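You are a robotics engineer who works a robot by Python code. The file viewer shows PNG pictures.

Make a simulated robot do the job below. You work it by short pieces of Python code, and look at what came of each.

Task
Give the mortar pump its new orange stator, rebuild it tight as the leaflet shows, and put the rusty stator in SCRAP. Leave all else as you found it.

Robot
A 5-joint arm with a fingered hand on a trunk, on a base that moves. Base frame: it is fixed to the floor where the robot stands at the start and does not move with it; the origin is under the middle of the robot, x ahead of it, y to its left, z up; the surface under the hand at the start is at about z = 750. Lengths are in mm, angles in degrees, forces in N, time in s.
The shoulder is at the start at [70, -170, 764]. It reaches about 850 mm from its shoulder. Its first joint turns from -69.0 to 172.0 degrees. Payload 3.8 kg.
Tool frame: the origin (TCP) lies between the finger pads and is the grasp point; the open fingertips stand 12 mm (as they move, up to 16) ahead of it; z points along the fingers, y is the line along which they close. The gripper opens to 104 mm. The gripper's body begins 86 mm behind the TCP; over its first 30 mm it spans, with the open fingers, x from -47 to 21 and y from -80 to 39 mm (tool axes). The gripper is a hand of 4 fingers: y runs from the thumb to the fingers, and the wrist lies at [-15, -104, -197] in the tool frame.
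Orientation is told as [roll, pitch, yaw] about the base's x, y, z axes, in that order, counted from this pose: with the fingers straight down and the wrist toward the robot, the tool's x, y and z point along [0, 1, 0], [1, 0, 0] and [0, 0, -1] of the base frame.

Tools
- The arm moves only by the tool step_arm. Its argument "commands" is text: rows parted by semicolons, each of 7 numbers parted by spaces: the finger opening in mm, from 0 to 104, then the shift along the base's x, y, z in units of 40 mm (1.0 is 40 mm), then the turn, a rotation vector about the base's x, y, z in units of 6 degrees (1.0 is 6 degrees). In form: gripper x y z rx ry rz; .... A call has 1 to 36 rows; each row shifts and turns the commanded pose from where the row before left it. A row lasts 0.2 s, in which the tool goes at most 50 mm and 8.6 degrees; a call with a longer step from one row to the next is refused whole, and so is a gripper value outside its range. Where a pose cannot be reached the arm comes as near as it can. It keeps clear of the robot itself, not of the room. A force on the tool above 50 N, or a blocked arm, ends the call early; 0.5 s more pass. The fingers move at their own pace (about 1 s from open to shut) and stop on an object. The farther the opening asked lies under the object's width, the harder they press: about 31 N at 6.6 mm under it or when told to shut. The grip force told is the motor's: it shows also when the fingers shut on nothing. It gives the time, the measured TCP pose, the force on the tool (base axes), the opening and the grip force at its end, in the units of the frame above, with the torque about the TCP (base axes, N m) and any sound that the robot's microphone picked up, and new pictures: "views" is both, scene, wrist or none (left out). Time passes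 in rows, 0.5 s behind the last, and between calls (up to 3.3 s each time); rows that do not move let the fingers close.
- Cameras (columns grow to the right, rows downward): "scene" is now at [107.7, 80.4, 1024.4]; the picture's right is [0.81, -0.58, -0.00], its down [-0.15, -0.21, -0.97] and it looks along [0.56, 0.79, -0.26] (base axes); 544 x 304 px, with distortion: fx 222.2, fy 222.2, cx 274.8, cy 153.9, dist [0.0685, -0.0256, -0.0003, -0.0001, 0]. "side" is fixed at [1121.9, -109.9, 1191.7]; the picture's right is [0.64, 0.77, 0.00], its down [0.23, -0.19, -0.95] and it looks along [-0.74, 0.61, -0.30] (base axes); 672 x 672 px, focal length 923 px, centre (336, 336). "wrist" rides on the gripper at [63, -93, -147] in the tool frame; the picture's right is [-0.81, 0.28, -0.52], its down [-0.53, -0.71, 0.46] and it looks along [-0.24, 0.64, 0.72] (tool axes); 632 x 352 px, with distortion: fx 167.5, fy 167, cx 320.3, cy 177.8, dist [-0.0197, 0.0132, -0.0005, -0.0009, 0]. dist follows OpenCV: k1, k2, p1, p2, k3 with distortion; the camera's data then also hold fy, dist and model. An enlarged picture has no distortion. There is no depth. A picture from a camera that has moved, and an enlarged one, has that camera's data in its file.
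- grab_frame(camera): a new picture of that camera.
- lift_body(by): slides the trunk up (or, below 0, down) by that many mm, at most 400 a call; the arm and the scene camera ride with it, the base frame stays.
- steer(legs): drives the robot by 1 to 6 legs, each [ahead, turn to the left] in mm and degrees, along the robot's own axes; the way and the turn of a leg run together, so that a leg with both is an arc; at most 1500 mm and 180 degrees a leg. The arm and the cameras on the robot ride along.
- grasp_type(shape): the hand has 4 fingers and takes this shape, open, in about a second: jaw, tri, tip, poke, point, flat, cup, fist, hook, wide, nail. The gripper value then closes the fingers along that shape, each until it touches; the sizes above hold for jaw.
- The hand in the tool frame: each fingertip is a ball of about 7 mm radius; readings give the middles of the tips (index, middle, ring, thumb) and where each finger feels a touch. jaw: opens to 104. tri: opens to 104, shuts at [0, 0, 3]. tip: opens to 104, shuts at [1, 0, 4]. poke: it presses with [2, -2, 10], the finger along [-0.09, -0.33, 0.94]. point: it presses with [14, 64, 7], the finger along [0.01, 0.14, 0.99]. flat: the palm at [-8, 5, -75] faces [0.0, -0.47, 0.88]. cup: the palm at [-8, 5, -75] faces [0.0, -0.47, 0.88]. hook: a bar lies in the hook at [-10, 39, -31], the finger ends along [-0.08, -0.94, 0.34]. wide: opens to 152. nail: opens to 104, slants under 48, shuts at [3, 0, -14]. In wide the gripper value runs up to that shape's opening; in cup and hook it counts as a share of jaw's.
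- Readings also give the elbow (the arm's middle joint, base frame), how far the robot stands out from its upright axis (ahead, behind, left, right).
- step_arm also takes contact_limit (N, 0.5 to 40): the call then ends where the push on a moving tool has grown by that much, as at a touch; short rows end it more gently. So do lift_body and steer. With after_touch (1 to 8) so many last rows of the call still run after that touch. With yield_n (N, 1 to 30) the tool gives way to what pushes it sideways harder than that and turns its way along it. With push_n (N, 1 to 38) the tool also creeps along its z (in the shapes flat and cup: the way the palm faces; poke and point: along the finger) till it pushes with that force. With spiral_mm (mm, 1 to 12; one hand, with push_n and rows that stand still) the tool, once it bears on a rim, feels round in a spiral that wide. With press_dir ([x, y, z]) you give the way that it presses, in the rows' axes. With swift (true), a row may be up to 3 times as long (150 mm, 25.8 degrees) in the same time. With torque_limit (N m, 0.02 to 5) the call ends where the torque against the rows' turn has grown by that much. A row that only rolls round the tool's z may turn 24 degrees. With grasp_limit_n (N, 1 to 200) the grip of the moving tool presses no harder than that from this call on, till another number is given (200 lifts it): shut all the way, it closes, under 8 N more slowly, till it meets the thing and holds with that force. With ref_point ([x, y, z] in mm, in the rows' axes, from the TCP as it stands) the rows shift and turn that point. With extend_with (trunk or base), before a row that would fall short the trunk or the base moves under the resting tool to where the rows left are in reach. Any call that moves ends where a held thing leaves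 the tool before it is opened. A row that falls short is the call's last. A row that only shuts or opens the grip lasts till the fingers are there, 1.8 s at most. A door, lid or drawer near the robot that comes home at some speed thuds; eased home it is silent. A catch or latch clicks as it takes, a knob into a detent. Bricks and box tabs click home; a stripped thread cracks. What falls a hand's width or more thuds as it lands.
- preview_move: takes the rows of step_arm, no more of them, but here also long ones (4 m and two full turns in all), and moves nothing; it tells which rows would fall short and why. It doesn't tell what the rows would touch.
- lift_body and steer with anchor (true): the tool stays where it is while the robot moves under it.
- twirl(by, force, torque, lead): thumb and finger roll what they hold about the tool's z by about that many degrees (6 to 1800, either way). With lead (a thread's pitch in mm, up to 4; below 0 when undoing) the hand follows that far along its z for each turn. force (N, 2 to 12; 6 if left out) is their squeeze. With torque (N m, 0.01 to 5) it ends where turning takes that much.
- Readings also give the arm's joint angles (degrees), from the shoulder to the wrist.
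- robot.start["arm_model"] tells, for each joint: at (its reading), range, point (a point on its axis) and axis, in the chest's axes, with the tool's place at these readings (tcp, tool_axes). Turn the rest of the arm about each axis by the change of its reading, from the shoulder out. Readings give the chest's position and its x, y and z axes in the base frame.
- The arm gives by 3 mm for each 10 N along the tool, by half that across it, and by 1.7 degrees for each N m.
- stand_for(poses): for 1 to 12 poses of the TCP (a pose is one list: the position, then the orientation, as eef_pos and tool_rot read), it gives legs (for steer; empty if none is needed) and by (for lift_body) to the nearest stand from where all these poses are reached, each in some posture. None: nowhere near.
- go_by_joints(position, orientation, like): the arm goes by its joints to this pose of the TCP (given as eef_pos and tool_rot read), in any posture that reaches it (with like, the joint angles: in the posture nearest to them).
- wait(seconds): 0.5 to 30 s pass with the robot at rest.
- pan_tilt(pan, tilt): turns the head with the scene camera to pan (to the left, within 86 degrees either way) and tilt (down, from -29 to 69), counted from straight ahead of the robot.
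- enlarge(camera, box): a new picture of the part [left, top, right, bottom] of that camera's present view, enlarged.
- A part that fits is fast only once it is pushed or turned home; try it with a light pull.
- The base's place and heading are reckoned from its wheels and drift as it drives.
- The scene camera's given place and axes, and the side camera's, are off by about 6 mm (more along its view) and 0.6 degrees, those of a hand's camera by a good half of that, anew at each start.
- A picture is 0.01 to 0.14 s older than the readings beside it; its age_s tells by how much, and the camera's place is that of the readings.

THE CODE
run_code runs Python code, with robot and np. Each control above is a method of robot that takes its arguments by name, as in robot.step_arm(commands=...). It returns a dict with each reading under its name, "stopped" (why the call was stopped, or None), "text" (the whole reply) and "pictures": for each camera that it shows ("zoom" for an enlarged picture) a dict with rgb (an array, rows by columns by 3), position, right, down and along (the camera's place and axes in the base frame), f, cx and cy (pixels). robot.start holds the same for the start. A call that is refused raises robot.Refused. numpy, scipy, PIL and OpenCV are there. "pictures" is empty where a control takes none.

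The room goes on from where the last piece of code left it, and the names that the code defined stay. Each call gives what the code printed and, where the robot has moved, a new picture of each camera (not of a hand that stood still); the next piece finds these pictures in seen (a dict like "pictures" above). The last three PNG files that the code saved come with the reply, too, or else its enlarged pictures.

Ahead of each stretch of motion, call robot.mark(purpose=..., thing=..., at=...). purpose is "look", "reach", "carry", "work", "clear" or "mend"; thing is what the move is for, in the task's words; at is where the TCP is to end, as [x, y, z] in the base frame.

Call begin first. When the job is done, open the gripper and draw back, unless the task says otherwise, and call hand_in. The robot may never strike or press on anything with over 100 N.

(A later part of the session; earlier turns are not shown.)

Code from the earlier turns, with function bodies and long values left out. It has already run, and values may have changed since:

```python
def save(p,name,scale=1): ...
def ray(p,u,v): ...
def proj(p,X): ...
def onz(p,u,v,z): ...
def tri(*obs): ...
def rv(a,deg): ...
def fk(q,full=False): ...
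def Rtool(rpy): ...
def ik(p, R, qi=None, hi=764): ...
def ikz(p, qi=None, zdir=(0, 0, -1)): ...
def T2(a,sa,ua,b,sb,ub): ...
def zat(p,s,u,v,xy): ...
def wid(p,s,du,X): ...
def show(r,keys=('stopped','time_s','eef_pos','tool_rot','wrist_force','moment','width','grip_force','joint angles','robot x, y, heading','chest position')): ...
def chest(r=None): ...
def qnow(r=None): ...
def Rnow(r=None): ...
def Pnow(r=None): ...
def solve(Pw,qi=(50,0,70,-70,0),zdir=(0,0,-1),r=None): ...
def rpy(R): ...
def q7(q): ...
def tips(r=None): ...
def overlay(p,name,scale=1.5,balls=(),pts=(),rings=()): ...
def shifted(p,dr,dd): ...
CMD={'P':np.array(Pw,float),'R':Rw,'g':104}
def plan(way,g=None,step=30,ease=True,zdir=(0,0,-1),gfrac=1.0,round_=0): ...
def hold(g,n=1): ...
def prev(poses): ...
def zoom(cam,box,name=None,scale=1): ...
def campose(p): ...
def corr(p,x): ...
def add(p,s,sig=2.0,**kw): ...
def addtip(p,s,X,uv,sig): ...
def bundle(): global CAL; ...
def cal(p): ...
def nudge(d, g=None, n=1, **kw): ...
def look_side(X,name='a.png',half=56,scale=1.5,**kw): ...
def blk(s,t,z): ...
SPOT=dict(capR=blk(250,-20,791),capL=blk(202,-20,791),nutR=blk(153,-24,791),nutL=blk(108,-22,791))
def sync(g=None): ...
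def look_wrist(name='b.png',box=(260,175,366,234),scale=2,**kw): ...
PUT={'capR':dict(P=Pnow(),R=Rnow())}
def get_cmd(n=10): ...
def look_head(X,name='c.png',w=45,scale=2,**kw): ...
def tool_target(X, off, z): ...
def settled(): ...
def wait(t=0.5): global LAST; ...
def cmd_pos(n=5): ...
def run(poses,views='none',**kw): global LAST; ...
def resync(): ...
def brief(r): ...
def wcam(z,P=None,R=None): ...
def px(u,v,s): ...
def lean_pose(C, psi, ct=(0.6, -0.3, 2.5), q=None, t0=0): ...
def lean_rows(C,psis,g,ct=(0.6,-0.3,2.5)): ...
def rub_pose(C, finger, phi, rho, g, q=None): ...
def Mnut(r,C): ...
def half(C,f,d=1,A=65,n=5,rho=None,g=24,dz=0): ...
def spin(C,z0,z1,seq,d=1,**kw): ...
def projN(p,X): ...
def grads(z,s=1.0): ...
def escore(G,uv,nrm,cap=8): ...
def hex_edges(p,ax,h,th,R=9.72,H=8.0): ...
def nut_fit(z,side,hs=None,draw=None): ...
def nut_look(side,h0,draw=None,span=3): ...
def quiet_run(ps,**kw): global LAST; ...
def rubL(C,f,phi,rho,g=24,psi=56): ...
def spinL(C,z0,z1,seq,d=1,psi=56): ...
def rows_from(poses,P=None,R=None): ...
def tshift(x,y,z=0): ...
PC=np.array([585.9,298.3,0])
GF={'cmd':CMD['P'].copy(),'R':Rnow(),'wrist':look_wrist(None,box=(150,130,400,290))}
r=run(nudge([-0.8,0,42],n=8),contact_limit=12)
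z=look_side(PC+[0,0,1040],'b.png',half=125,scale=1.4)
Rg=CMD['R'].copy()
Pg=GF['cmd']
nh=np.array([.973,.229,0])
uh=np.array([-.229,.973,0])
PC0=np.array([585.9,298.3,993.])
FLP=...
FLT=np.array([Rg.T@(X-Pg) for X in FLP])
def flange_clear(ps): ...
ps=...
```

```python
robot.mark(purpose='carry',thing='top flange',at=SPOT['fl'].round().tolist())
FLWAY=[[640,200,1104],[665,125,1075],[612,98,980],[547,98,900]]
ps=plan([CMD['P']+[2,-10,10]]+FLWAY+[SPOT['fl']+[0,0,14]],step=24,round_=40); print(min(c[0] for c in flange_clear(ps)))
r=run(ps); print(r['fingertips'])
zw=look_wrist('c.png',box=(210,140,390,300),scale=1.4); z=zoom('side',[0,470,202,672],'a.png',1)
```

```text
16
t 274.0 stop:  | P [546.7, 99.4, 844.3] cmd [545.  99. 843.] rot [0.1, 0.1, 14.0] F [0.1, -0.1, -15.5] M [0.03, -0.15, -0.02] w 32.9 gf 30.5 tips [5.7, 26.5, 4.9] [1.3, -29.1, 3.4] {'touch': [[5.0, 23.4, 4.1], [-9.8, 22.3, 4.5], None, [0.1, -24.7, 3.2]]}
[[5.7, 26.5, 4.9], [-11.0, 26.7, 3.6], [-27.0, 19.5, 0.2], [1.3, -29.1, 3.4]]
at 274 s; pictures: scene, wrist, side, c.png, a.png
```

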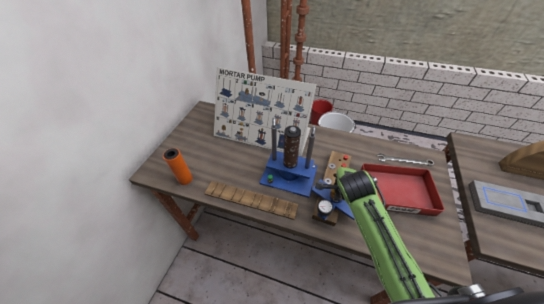

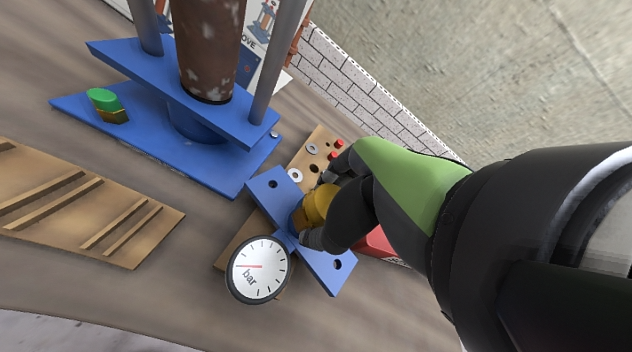

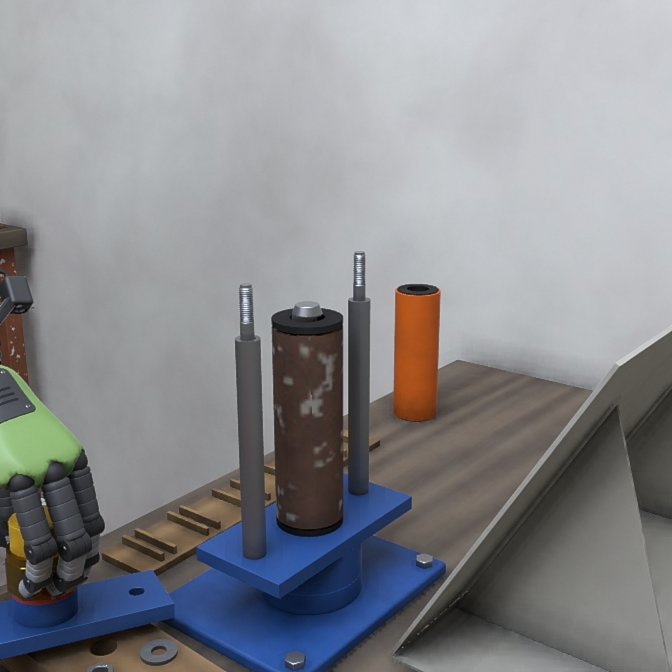

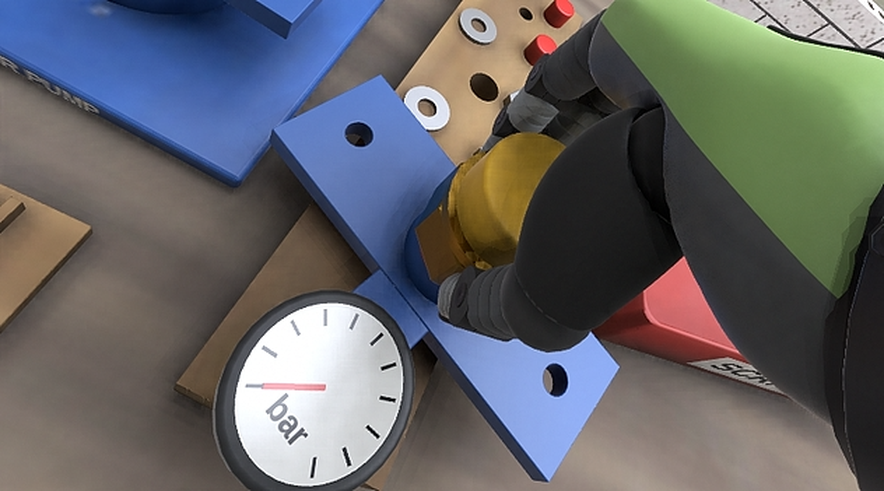

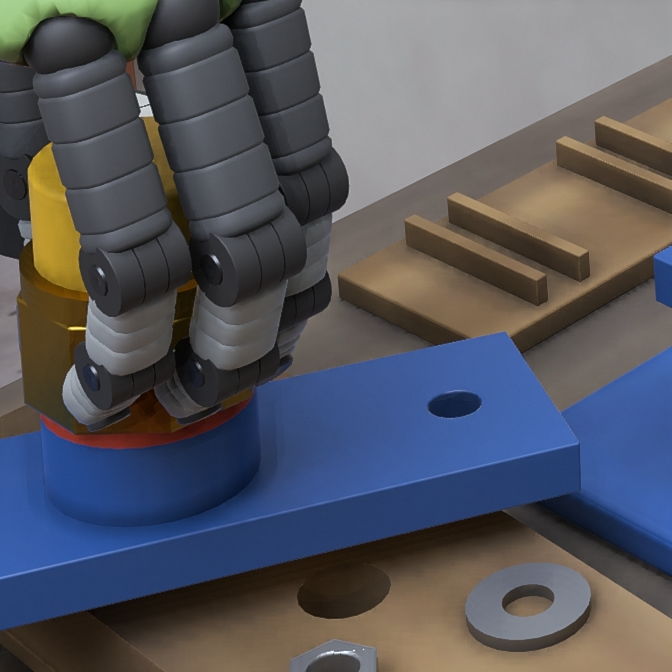

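```python
r=run(nudge([0,4,-5],n=1))
r=run(nudge([0,0,-20],n=10),contact_limit=14); print(r['fingertips'])
z=zoom('side',[0,470,202,672],'a.png',1)
```

```text
t 275.1 stop:  | P [546.6, 102.4, 838.9] cmd [545. 103. 838.] rot [0.0, 0.0, 15.1] F [-0.7, -0.3, -16.0] M [0.04, -0.18, 0.01] w 32.9 gf 31.4 tips [5.7, 26.5, 4.9] [-0.8, -28.6, 1.9] {'touch': [[5.3, 22.7, 3.6], [-9.8, 22.6, 5.1], None, [-0.9, -25.4, 2.9]]}
t 277.2 stop: stopped in row 8: the force on the tool changed by as much as was asked; the commanded pos | P [543.8, 105.1, 832.3] cmd [544.9 102.9 831.3] rot [0.1, 0.2, 15.7] F [1.2, 0.4, -10.0] M [0.0, 0.01, 0.07] w 32.7 gf 30.8 tips [5.7, 26.5, 4.9] [-0.8, -28.6, 1.9] {'touch': [[5.2, 23.1, 3.6], [-10.4, 23.3, 4.5], None, [-0.7, -23.8, 3.2]]}
[[5.7, 26.5, 4.9], [-11.0, 28.0, 4.7], [-27.0, 19.5, 0.2], [-0.8, -28.6, 1.9]]
at 277 s; pictures: scene, wrist, side, a.png
```

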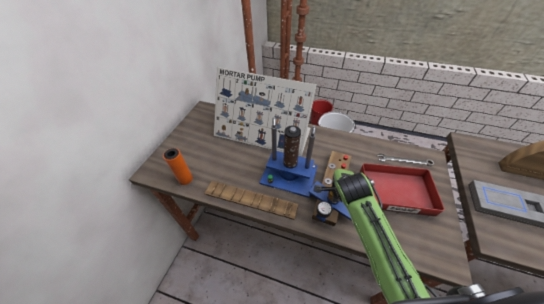

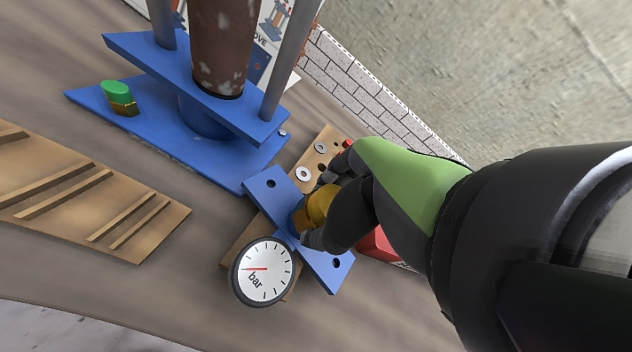

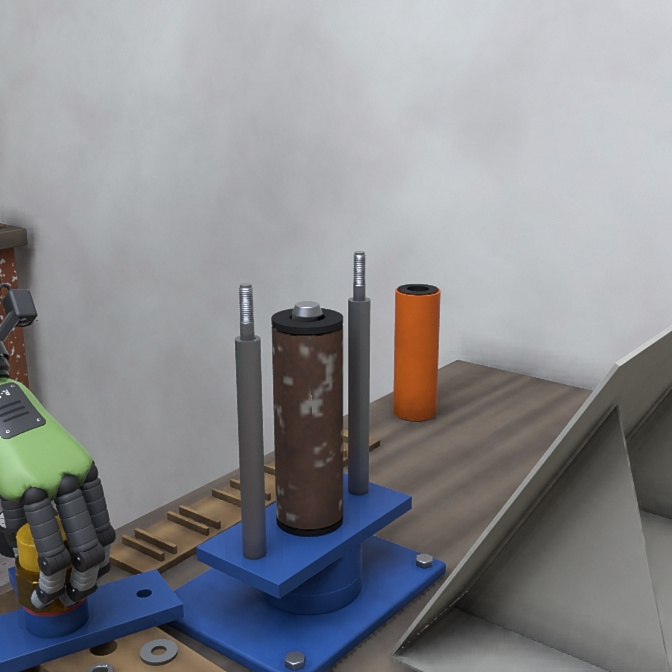

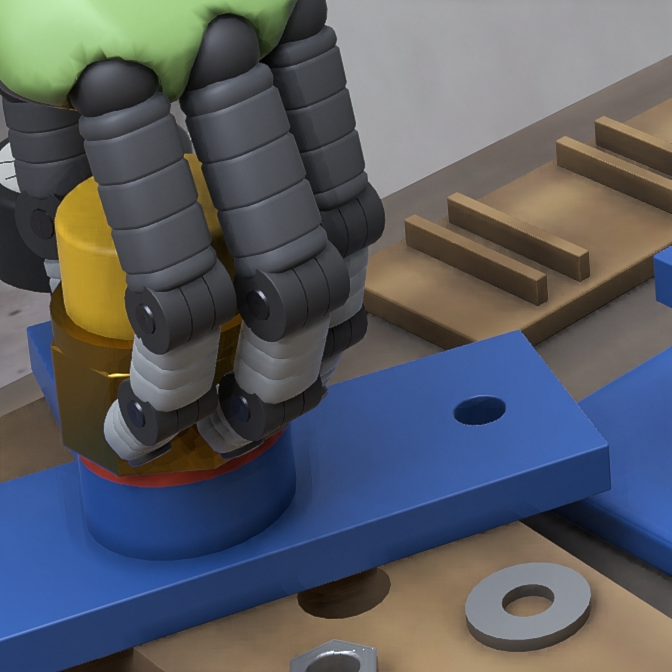

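```python
r=run(nudge([0,0,-2.5],n=1))
PUT['fl']=dict(cmd=CMD['P'].copy(),P=Pnow(),R=Rnow(),view=look_wrist(None,box=(210,140,390,300)))
robot.mark(purpose='clear',thing='top flange',at=(CMD['P']+[0,0,80]).round().tolist())
r=run(hold(61)+nudge([0,0,75],g=61,n=4))
PUT['fl']['view2']=look_wrist('c.png',box=(190,150,390,320),scale=1.3)
zg=look_side(PC+[0,0,990],'a.png',half=56,scale=1.2); ZG=zg
```

```text
t 277.6 stop:  | P [543.7, 105.4, 832.1] cmd [544.9 102.9 828.8] rot [0.1, 0.1, 16.2] F [2.0, -1.9, -4.7] M [0.04, 0.03, -0.02] w 32.7 gf 31.4 tips [5.7, 26.5, 4.9] [-0.8, -28.6, 1.9] {'touch': [[4.7, 23.2, 4.0], [-10.9, 22.7, 4.0], None, [-1.5, -24.3, 3.4]]}
t 281.8 stop:  | P [542.7, 104.9, 903.8] cmd [544.9 102.9 903.8] rot [0.2, -0.1, 11.0] F [-0.5, -0.1, -0.8] M [-0.02, 0.02, 0.02] w 59.8 gf 0.2 tips [6.0, 37.9, 4.0] [0.8, -38.6, 2.5] {}
at 282 s; pictures: scene, wrist, side, c.png, a.png
```

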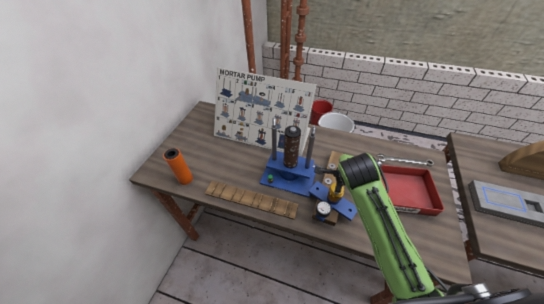

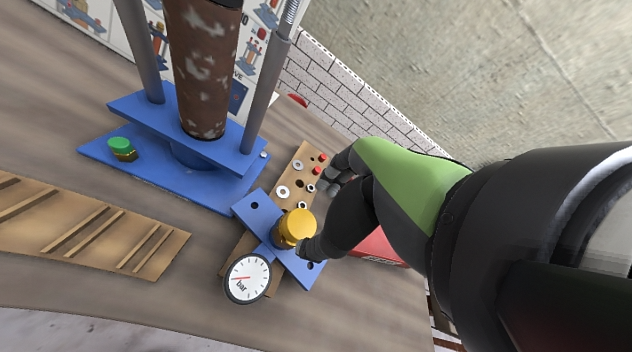

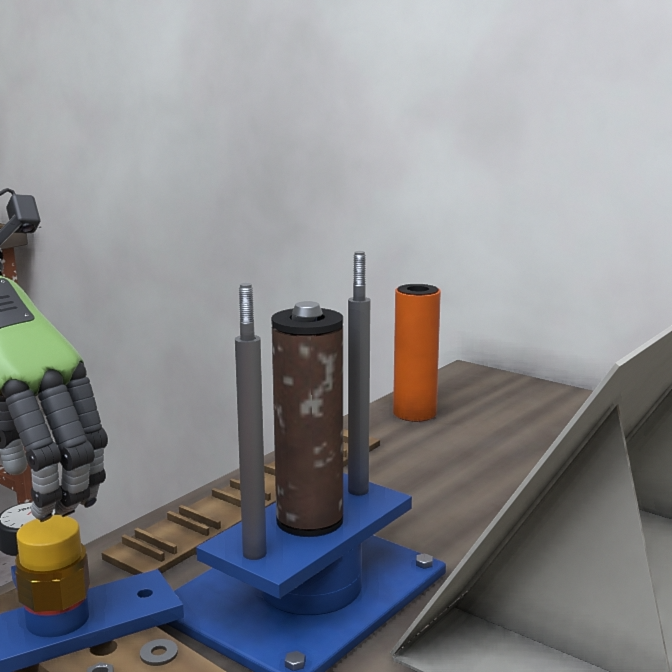

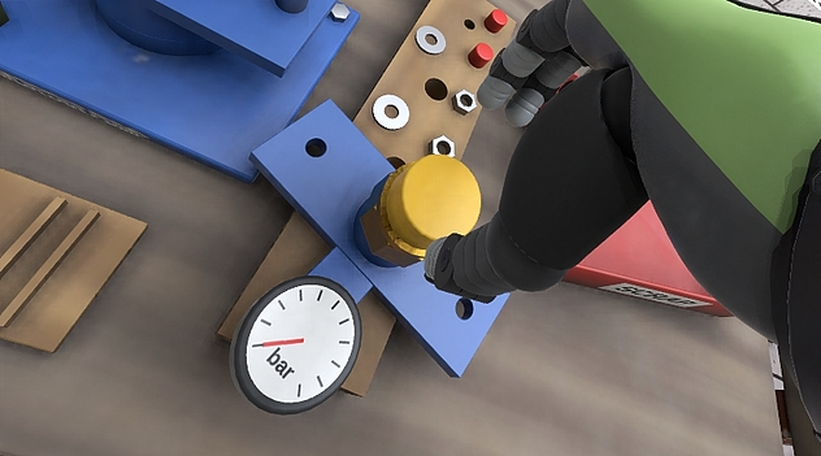

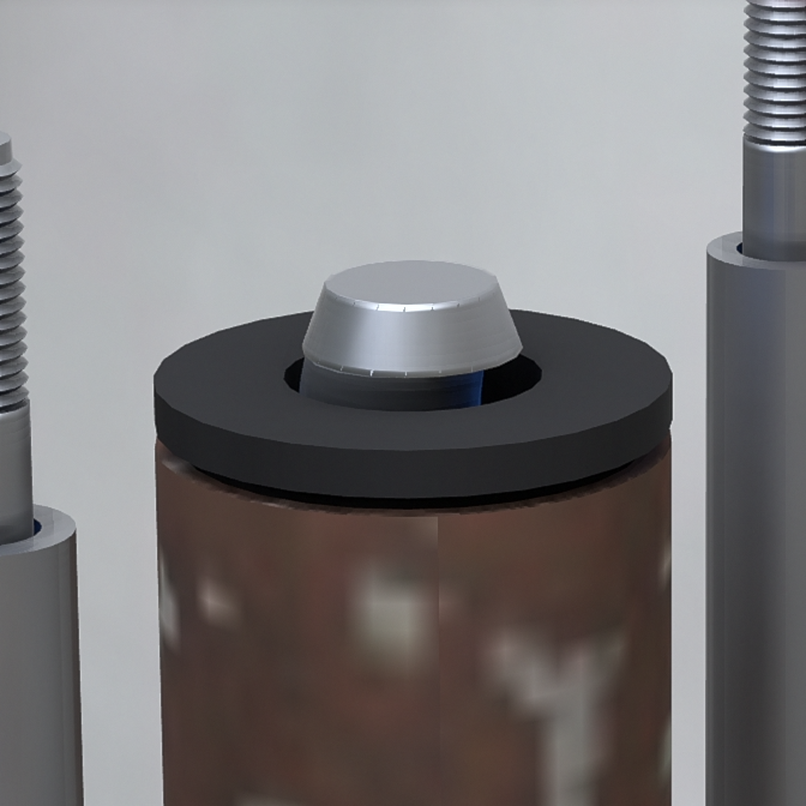

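```python
for n,uv in dict(head=(411,285),gtop=(413,378),gbot=(413,425),stop=(413,440)).items(): print(n,zat(cal(zg),1.2,*uv,PC))
robot.mark(purpose='reach',thing='upper gasket',at=[586,298,995])
r=run(plan([[560,100,960]],step=30))
LAST=robot.grasp_type(shape='tip'); CMD['g']=104
G=tool_target(PC,(0.4,-0.4),1012)
ps=plan([[625,130,1045],[605,235,1075],G+[0,0,50],G],g=64,step=38,round_=40)
r=run(ps); print(r['fingertips'])
z=look_side(PC+[0,0,1000],'a.png',half=70,scale=1.2); zw=look_wrist('b.png',box=(240,170,376,246),scale=1.4)
```

```text
head [ 586.3  298.9 1002.4]
gtop [586.4 298.9 992.4]
gbot [586.4 298.9 987.3]
stop [586.4 298.9 985.7]
t 282.9 stop:  | P [559.1, 101.2, 958.9] cmd [560. 100. 960.] rot [0.1, -0.3, 4.4] F [-0.1, 0.3, 0.3] M [0.0, -0.05, 0.01] w 59.8 gf 0.0 tips [6.0, 37.9, 4.0] [0.8, -38.6, 2.5] {}
t 287.1 stop:  | P [584.9, 298.3, 1014.0] cmd [ 586.5  298.2 1012. ] rot [-0.2, -0.1, 38.4] F [-0.6, 0.2, -0.3] M [-0.01, 0.0, 0.0] w 63.0 gf 0.0 tips [0.4, 39.1, 4.4] [0.0, -38.8, 2.6] {}
[[0.4, 39.1, 4.4], [-9.6, -3.6, -47.2], [-25.1, -8.1, -54.6], [0.0, -38.8, 2.6]]
at 287 s; pictures: scene, wrist, side, a.png, b.png
```

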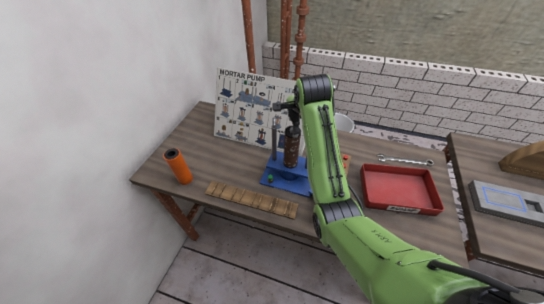

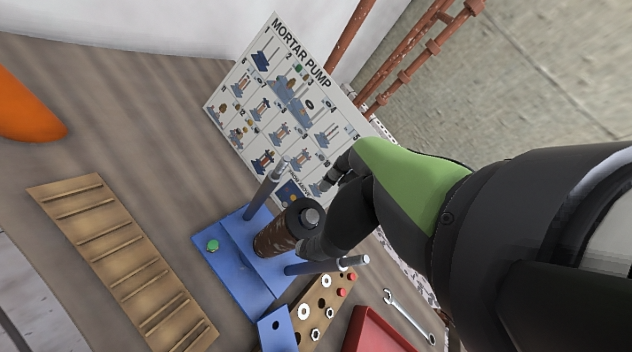

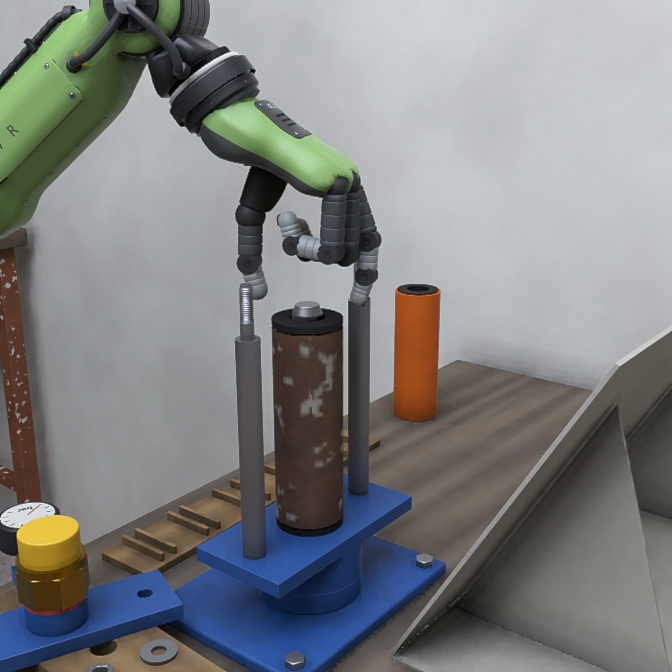

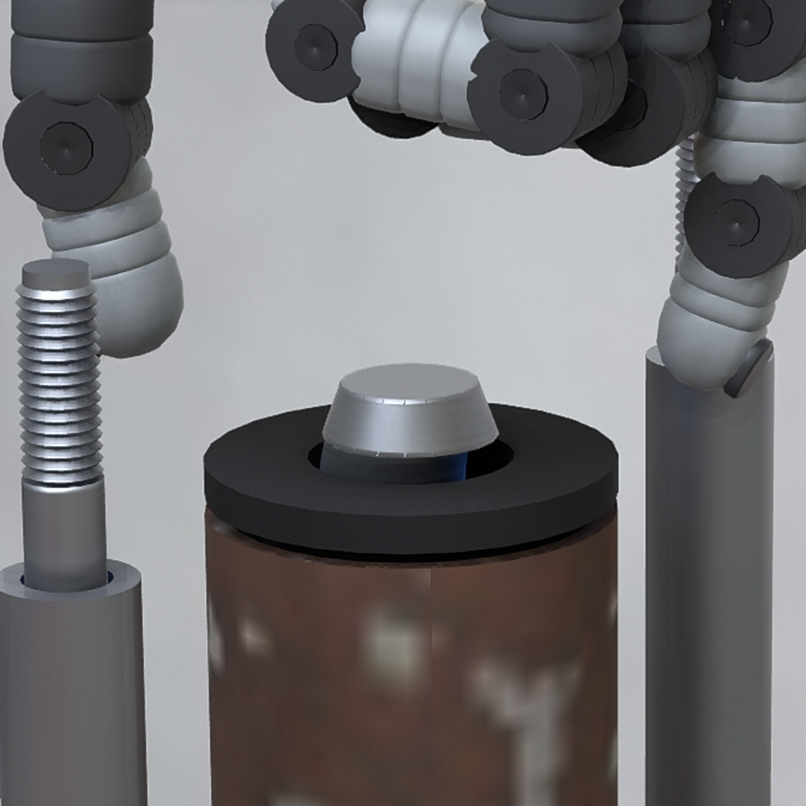

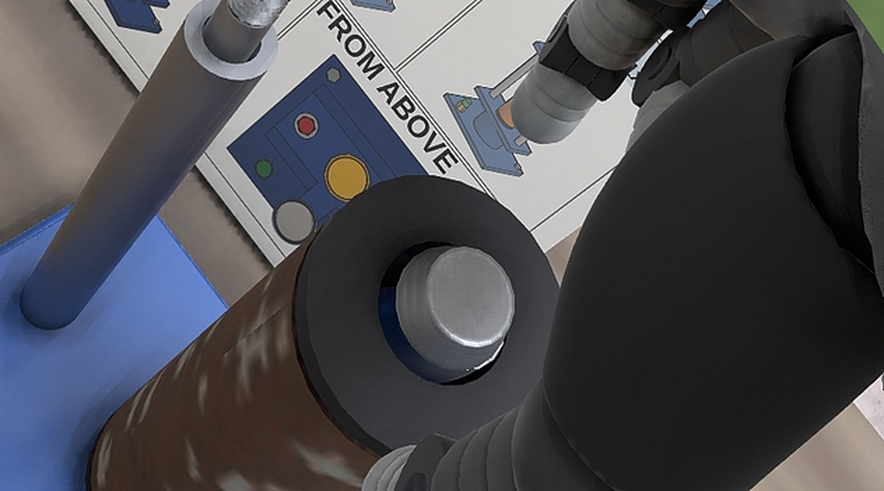

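```python
Xt=onz(wcam(zw),*px(472,296,1.4),10); print(Xt)
r=run(nudge(tshift(Xt[0]-0.3,-1.1,-20.3),g=62,n=3))
r=run(hold(0),grasp_limit_n=5)
robot.mark(purpose='work',thing='upper gasket',at=[586,298,1020])
z=look_side(PC+[0,0,995],'a.png',half=70,scale=1)
r=run(nudge([0,0,22],n=4))
z=look_side(PC+[0,0,1000],'b.png',half=70,scale=1); zw=look_wrist('c.png',box=(250,165,386,241),scale=1.2); VG={'side':z,'wrist':zw,'cmd':CMD['P'].copy()}
```

```text
[-1.5 -0.6 10. ]
t 288.3 stop:  | P [587.9, 297.3, 992.8] cmd [586.7 296.1 991.7] rot [-0.4, 0.0, 38.2] F [-0.4, 0.4, -0.5] M [-0.01, -0.03, 0.02] w 61.7 gf 0.1 tips [0.3, 37.8, 4.4] [0.0, -38.8, 2.6] {}
t 290.3 stop:  | P [588.3, 296.9, 993.1] cmd [586.7 296.1 991.7] rot [-0.5, 0.0, 38.1] F [0.3, 0.4, 0.1] M [0.0, 0.01, 0.0] w 48.1 gf 5.4 tips [-1.5, 31.2, 3.2] [0.0, -33.1, 2.7] {'mean force': [0.14, 0.24, 0.26], 'touch': [[0.8, 25.7, 4.2], None, None, [-1.0, -26.5, 2.7]]}
t 291.6 stop:  | P [585.3, 295.7, 1014.3] cmd [ 586.7  296.1 1013.7] rot [-0.3, -0.1, 38.2] F [0.5, 0.4, 0.4] M [-0.03, 0.03, 0.01] w 48.2 gf 5.0 tips [-0.6, 30.0, 4.3] [0.0, -33.1, 2.7] {'touch': [[-0.4, 26.0, 4.1], None, None, [-1.2, -26.4, 2.7]]}
at 292 s; pictures: scene, wrist, side, a.png, b.png, c.png
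```

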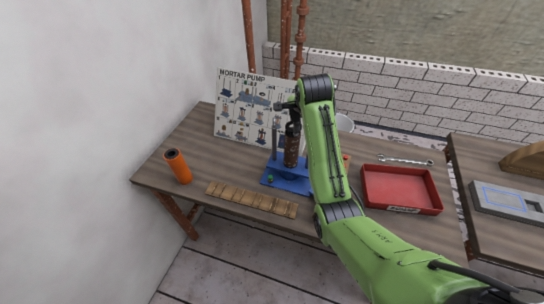

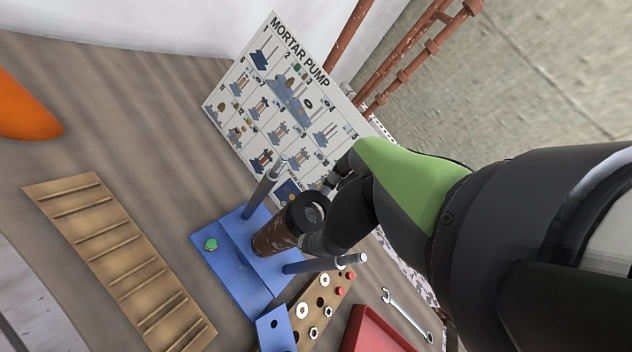

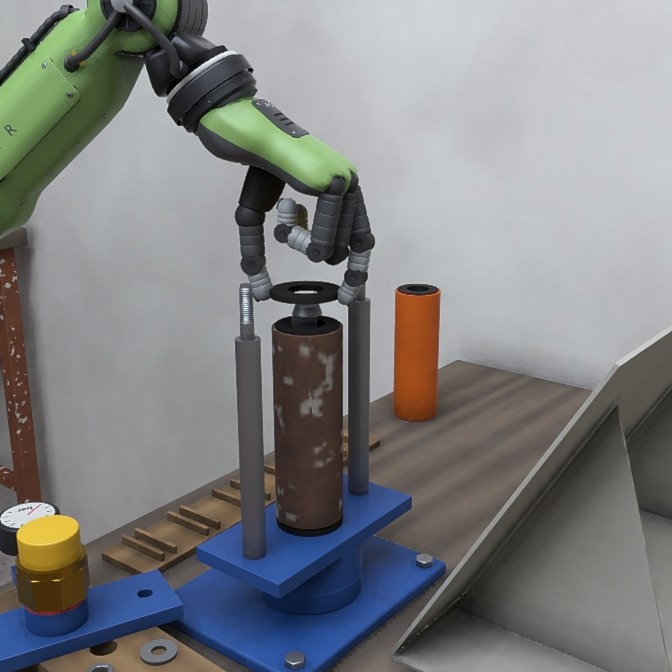

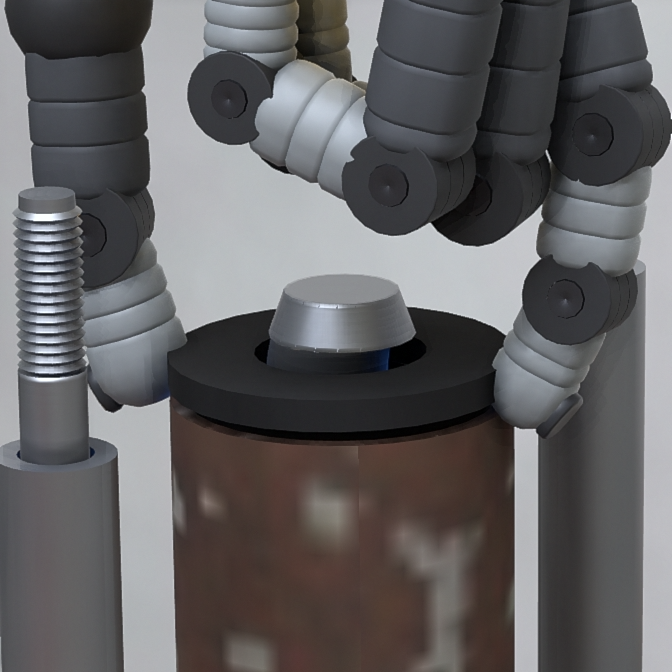

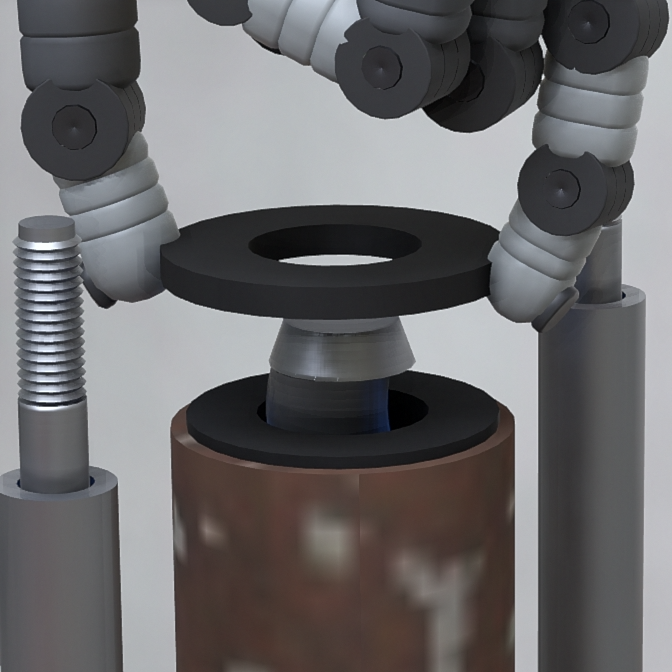

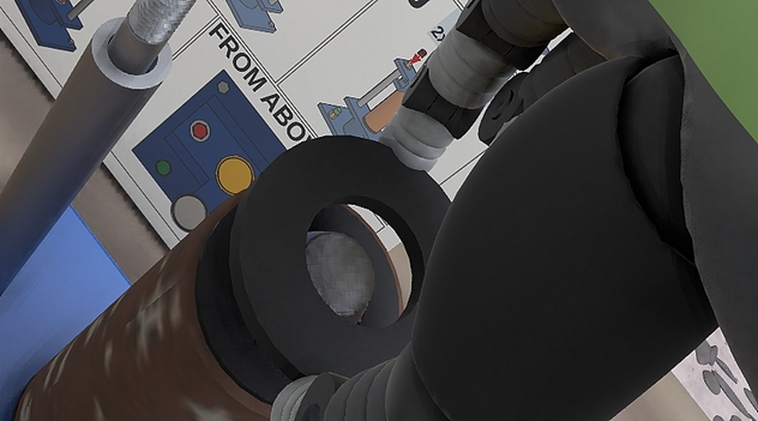

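```python
SPOT['gk']=np.array([414.5,341,770.]); S=SPOT['gk']
robot.mark(purpose='carry',thing='upper gasket',at=S.round().tolist())
ps=plan([CMD['P']+[-3,-1,16],[510,285,1022],[440,325,920],S+[0,0,60],S+[0,0,18]],step=38,round_=40)
r=run(ps)
zw=look_wrist('b.png',box=(240,160,386,270),scale=1.4); zh=look_head(S,'c.png',w=45,scale=1.5)
```

```text
t 293.4 stop:  | P [454.3, 317.8, 941.2] cmd [414.5 341.  788. ] rot [0.0, -0.3, 58.9] F [-0.3, 0.1, -0.2] M [-0.02, 0.01, 0.05] w 48.2 gf 5.1 tips [-0.6, 30.0, 4.3] [0.0, -33.1, 2.7] {'touch': [[-0.1, 26.6, 4.6], None, None, [-0.7, -27.0, 3.0]], 'out of reach, approached as far as the arm can': "row 7 (row 7: the arm would meet the robot's body; short by 12.0 mm and 1.0 degrees)"}
at 293 s; pictures: scene, wrist, side, b.png, c.png
```

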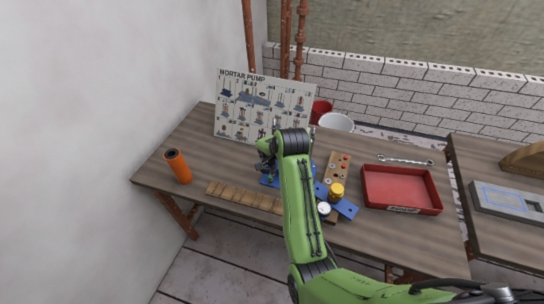

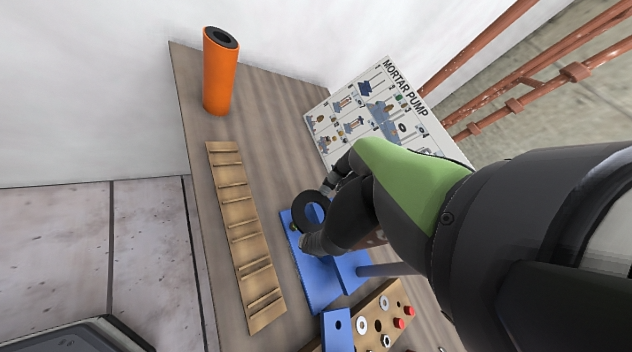

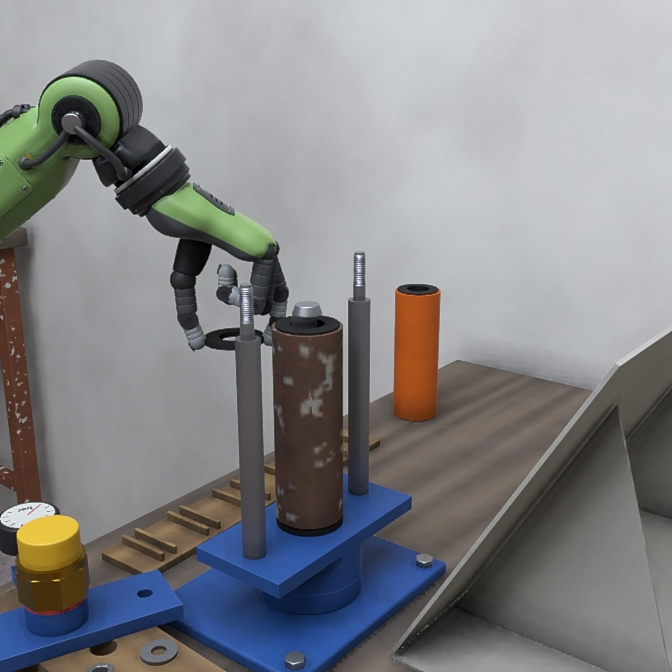

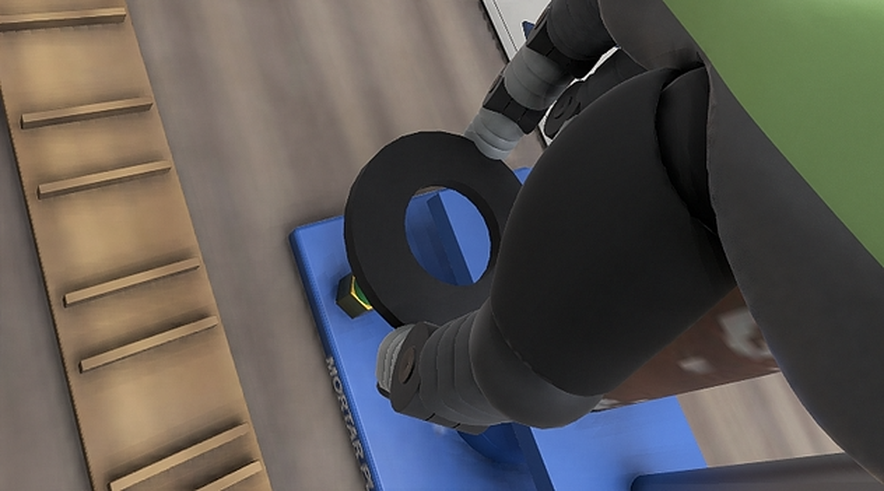

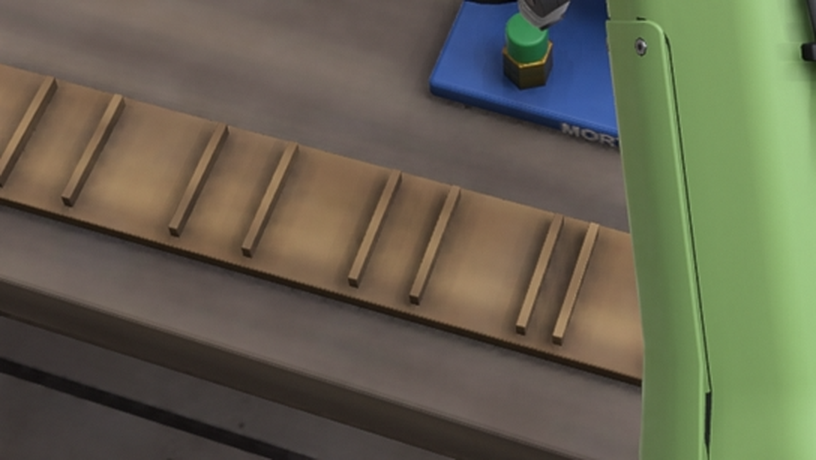

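```python
def run(poses,views='none',**kw):
    global LAST
    r=robot.step_arm(commands=rows_from(poses),views=views,**kw); LAST=r
    CMD.update(P=poses[-1][0],R=poses[-1][1],g=poses[-1][2])
    short=any(k.startswith('out of reach') for k in r)
    if r['stopped'] or short or any(k in kw for k in ('push_n','yield_n')): resync()
    brief(r)
    if short: raise Exception('fell short')
    return r
def prev(poses): 
    t=robot.preview_move(commands=rows_from(poses))['text'].split('\n')[0]; print(t); return t.startswith('every row')
resync(); print(CMD['P'],Pnow())
w=cal(zw); hh=cal(zh)
print([T2(w,1.4,a,hh,1.5,b) for a,b in [((66,297),(353,280)),((197,261),(396,173)),((82,364),(414,298)),((216,320),(455,188)),((246,427),(559,216))]])
for S in ([431,278,770],[445,225,770]):
    S=np.array(S,float); prev(plan([S+[8,0,130],S+[0,0,60],S],step=38,round_=40))
```

```text
[456.1 315.5 942.6] [454.3 317.8 941.2]
[(array([388.3, 351.4, 762.8]), [0.5, 0.5]), (array([437. , 362.7, 764.5]), [0.1, 0.1]), (array([394.6, 326.1, 762.1]), [0.3, 0.3]), (array([443.3, 337.3, 765.6]), [0.3, 0.3]), (array([453.2, 294. , 766.6]), [0.3, 0.3])]
every row is in reach
every row is in reach
at 293 s; pictures: scene, wrist, side
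```

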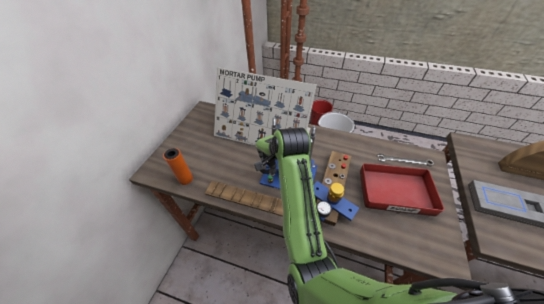

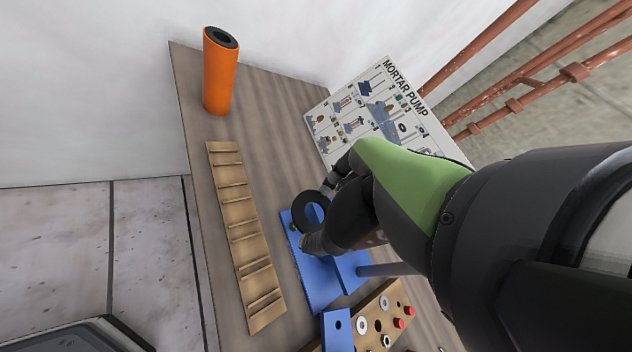

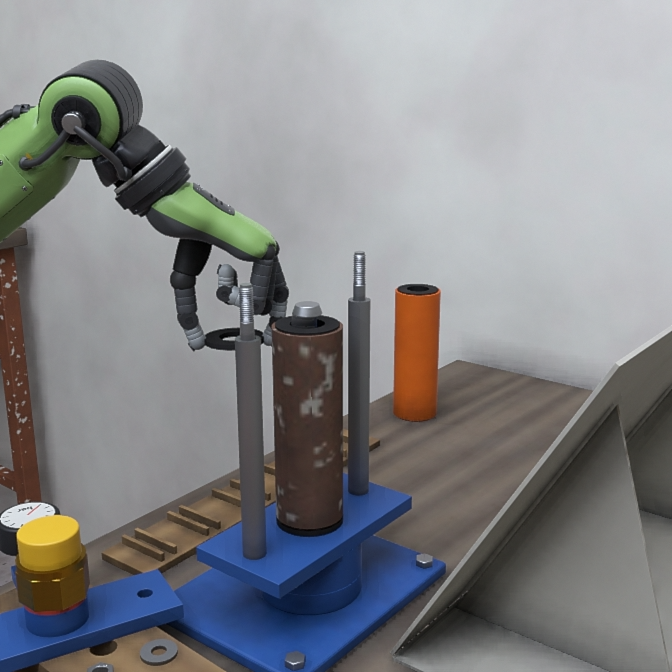

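```python
SPOT['gk']=np.array([445,226,769.]); S=SPOT['gk']
robot.mark(purpose='carry',thing='upper gasket',at=S.round().tolist())
r=run(plan([S+[3,10,90],S+[0,0,50],S+[0,0,9]],step=38,round_=40))
z=zoom('side',[80,460,220,600],'a.png',1); zw=look_wrist('b.png',box=(250,165,386,241),scale=1.2)
```

```text
t 295.1 stop:  | P [444.1, 224.2, 779.2] cmd [445. 226. 778.] rot [-0.1, 0.4, 45.7] F [-0.1, 0.6, 0.1] M [-0.03, -0.01, 0.01] w 46.9 gf 4.9 tips [-0.5, 30.0, 4.1] [-0.9, -32.7, 3.0] {'touch': [[0.4, 26.1, 3.4], None, None, [-1.1, -27.0, 2.8]]}
at 295 s; pictures: scene, wrist, side, a.png, b.png
```

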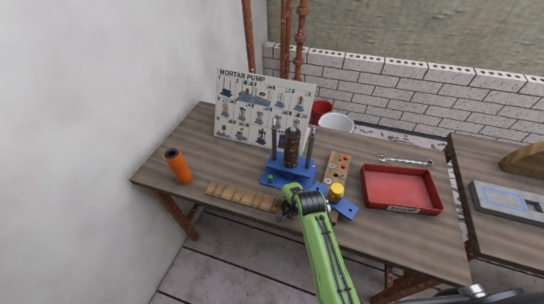

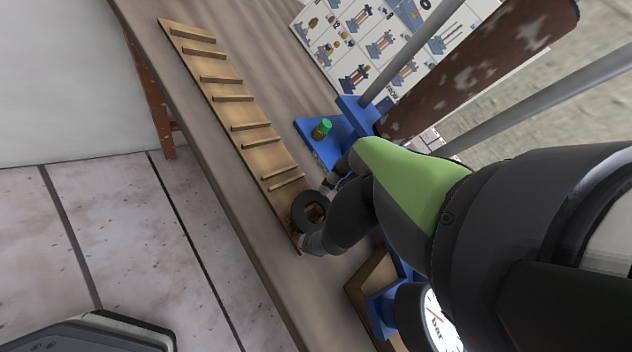

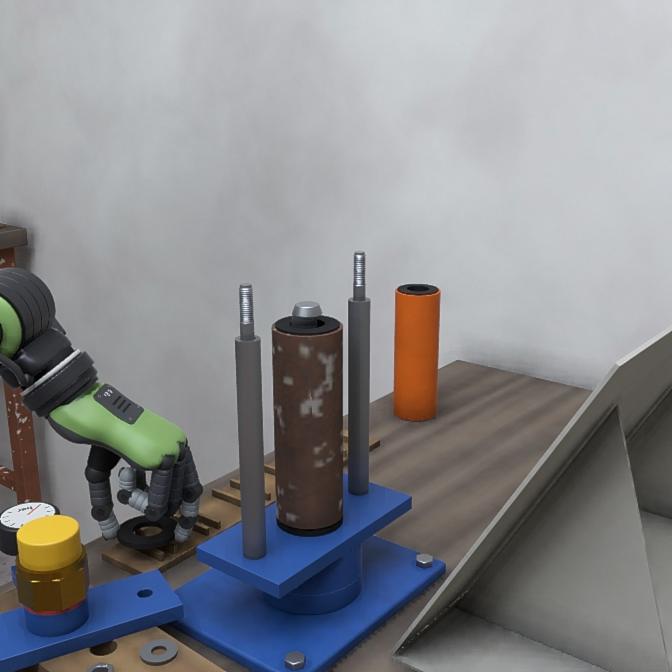

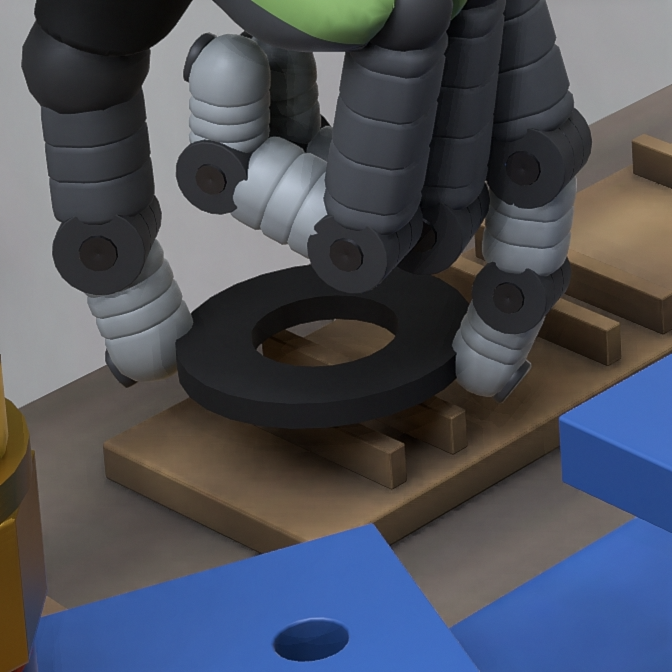

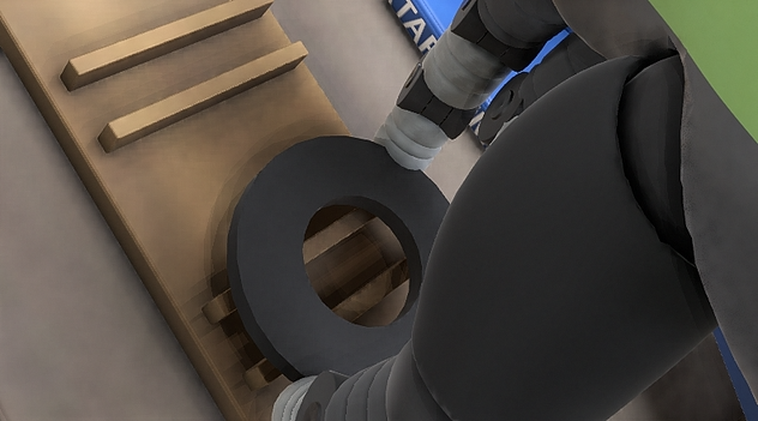

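```python
wc=wcam(zw,np.zeros(3),CMD['R'])
a=onz(wc,*px(211,306,1.2),-13.5); b=onz(wc,*px(256,372,1.2),-13.5); g_=onz(wc,*px(362,262,1.2),0.6)
nr=np.array([.965,.263,0]); ur=np.array([-.263,.965,0]); mid=(a+b)/2+nr*25.5
print(a,b,g_,'offset along,across',(mid-g_)@nr,(mid-g_)@ur)
d=mid-g_; d[2]=-3; assert np.linalg.norm(d[:2])<7
r=run(nudge(d,n=1))
r=run(nudge([0,0,-9],n=8),contact_limit=1.8)
z=zoom('side',[80,460,220,600],'a.png',1)
```

```text
[-28.1   2.8 -13.5] [-23.8 -11.5 -13.5] [-2.  -0.1  0.6] offset along,across 1.2605051676103796 2.199708762199675
t 295.8 stop:  | P [445.9, 227.6, 774.5] cmd [445.6 228.5 775. ] rot [0.0, 0.4, 45.7] F [-0.7, -0.4, -0.1] M [0.04, 0.0, -0.01] w 46.9 gf 5.0 tips [-0.5, 30.0, 4.1] [-0.9, -32.7, 3.0] {'touch': [[1.0, 26.3, 4.9], None, None, [-1.1, -26.9, 3.3]]}
t 297.5 stop: stopped in row 6: the force on the tool changed by as much as was asked; the commanded pos | P [446.8, 228.2, 771.8] cmd [445.6 228.5 771.5] rot [0.0, 0.3, 45.8] F [0.3, 0.2, 1.4] M [0.01, 0.02, 0.05] w 47.2 gf 5.3 tips [-0.5, 30.0, 4.1] [0.7, -33.2, 3.9] {'touch': [[0.8, 25.3, 3.7], None, None, [0.6, -28.6, 2.6]]}
at 297 s; pictures: scene, wrist, side, a.png
```

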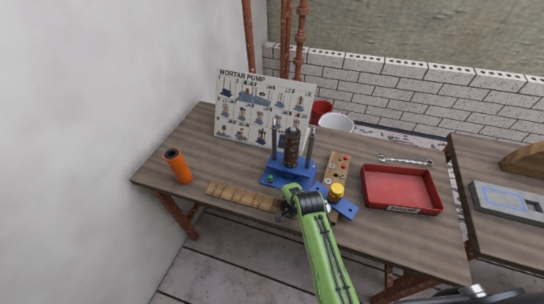

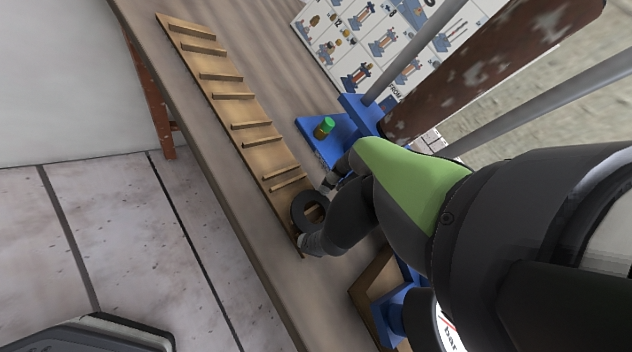

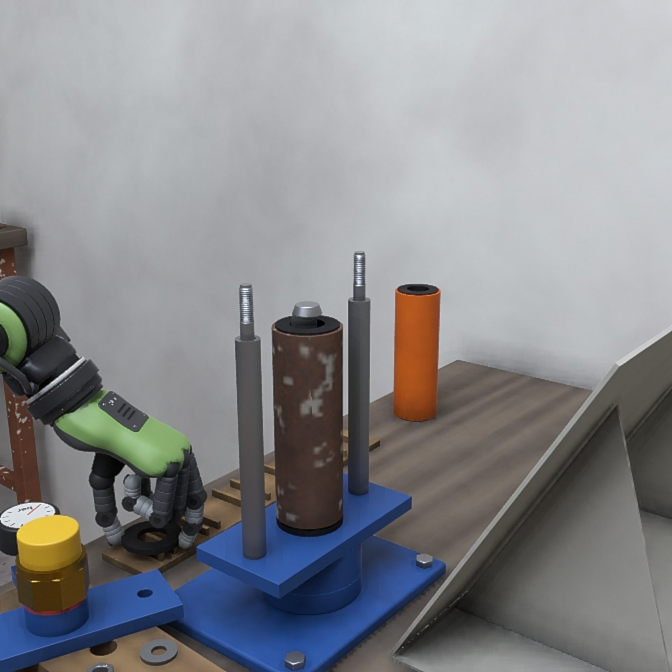

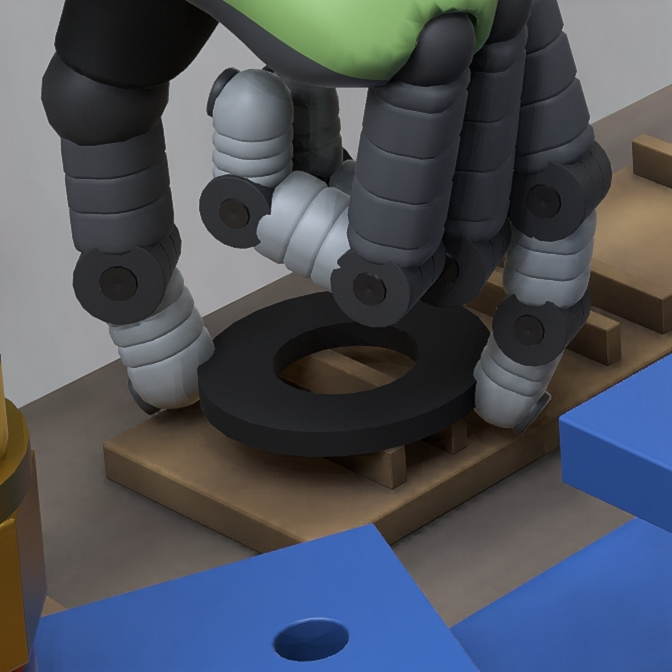

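```python
PUT['gk']=dict(cmd=CMD['P'].copy(),P=Pnow(),R=Rnow(),view=look_wrist(None,box=(250,165,386,241)),side=z)
robot.mark(purpose='clear',thing='upper gasket',at=[452,238,880])
r=run(hold(63)+plan([CMD['P']+[0,0,40],[452,238,880]],g=63,step=35,round_=20))
zoom('side',[80,460,220,600],'c.png',0.8)
robot.mark(purpose='reach',thing='rusty stator',at=[585,300,955])
LAST=robot.grasp_type(shape='jaw'); CMD['g']=104
SC=np.array([586.3,297.0,0]); G=tool_target(SC,(-3,-0.4),1000); print(G)
ps=plan([[500,272,1010],[550,290,1045],G+[0,0,45],G],g=68,step=38,round_=35); assert prev(ps)
r=run(ps)
z=look_side(PC+[0,0,990],'a.png',half=70,scale=1); zw=look_wrist('b.png',box=(250,165,386,241),scale=1.2)
```

```text
t 299.9 stop:  | P [453.6, 237.2, 881.1] cmd [452. 238. 880.] rot [0.1, -0.3, 46.8] F [0.7, 0.1, 0.6] M [0.03, 0.0, 0.0] w 63.2 gf 0.1 tips [-0.4, 38.6, 4.3] [-0.4, -38.6, 2.9] {}
[ 584.8  299.6 1000. ]
every row is in reach
t 303.2 stop:  | P [585.8, 299.8, 1000.0] cmd [ 584.8  299.6 1000. ] rot [-0.1, -0.3, 38.4] F [0.3, -0.6, 0.8] M [0.0, -0.02, -0.01] w 68.5 gf 0.0 tips [5.9, 41.6, 3.0] [-0.2, -42.3, 2.1] {}
at 303 s; pictures: scene, wrist, side, c.png, a.png, b.png
```

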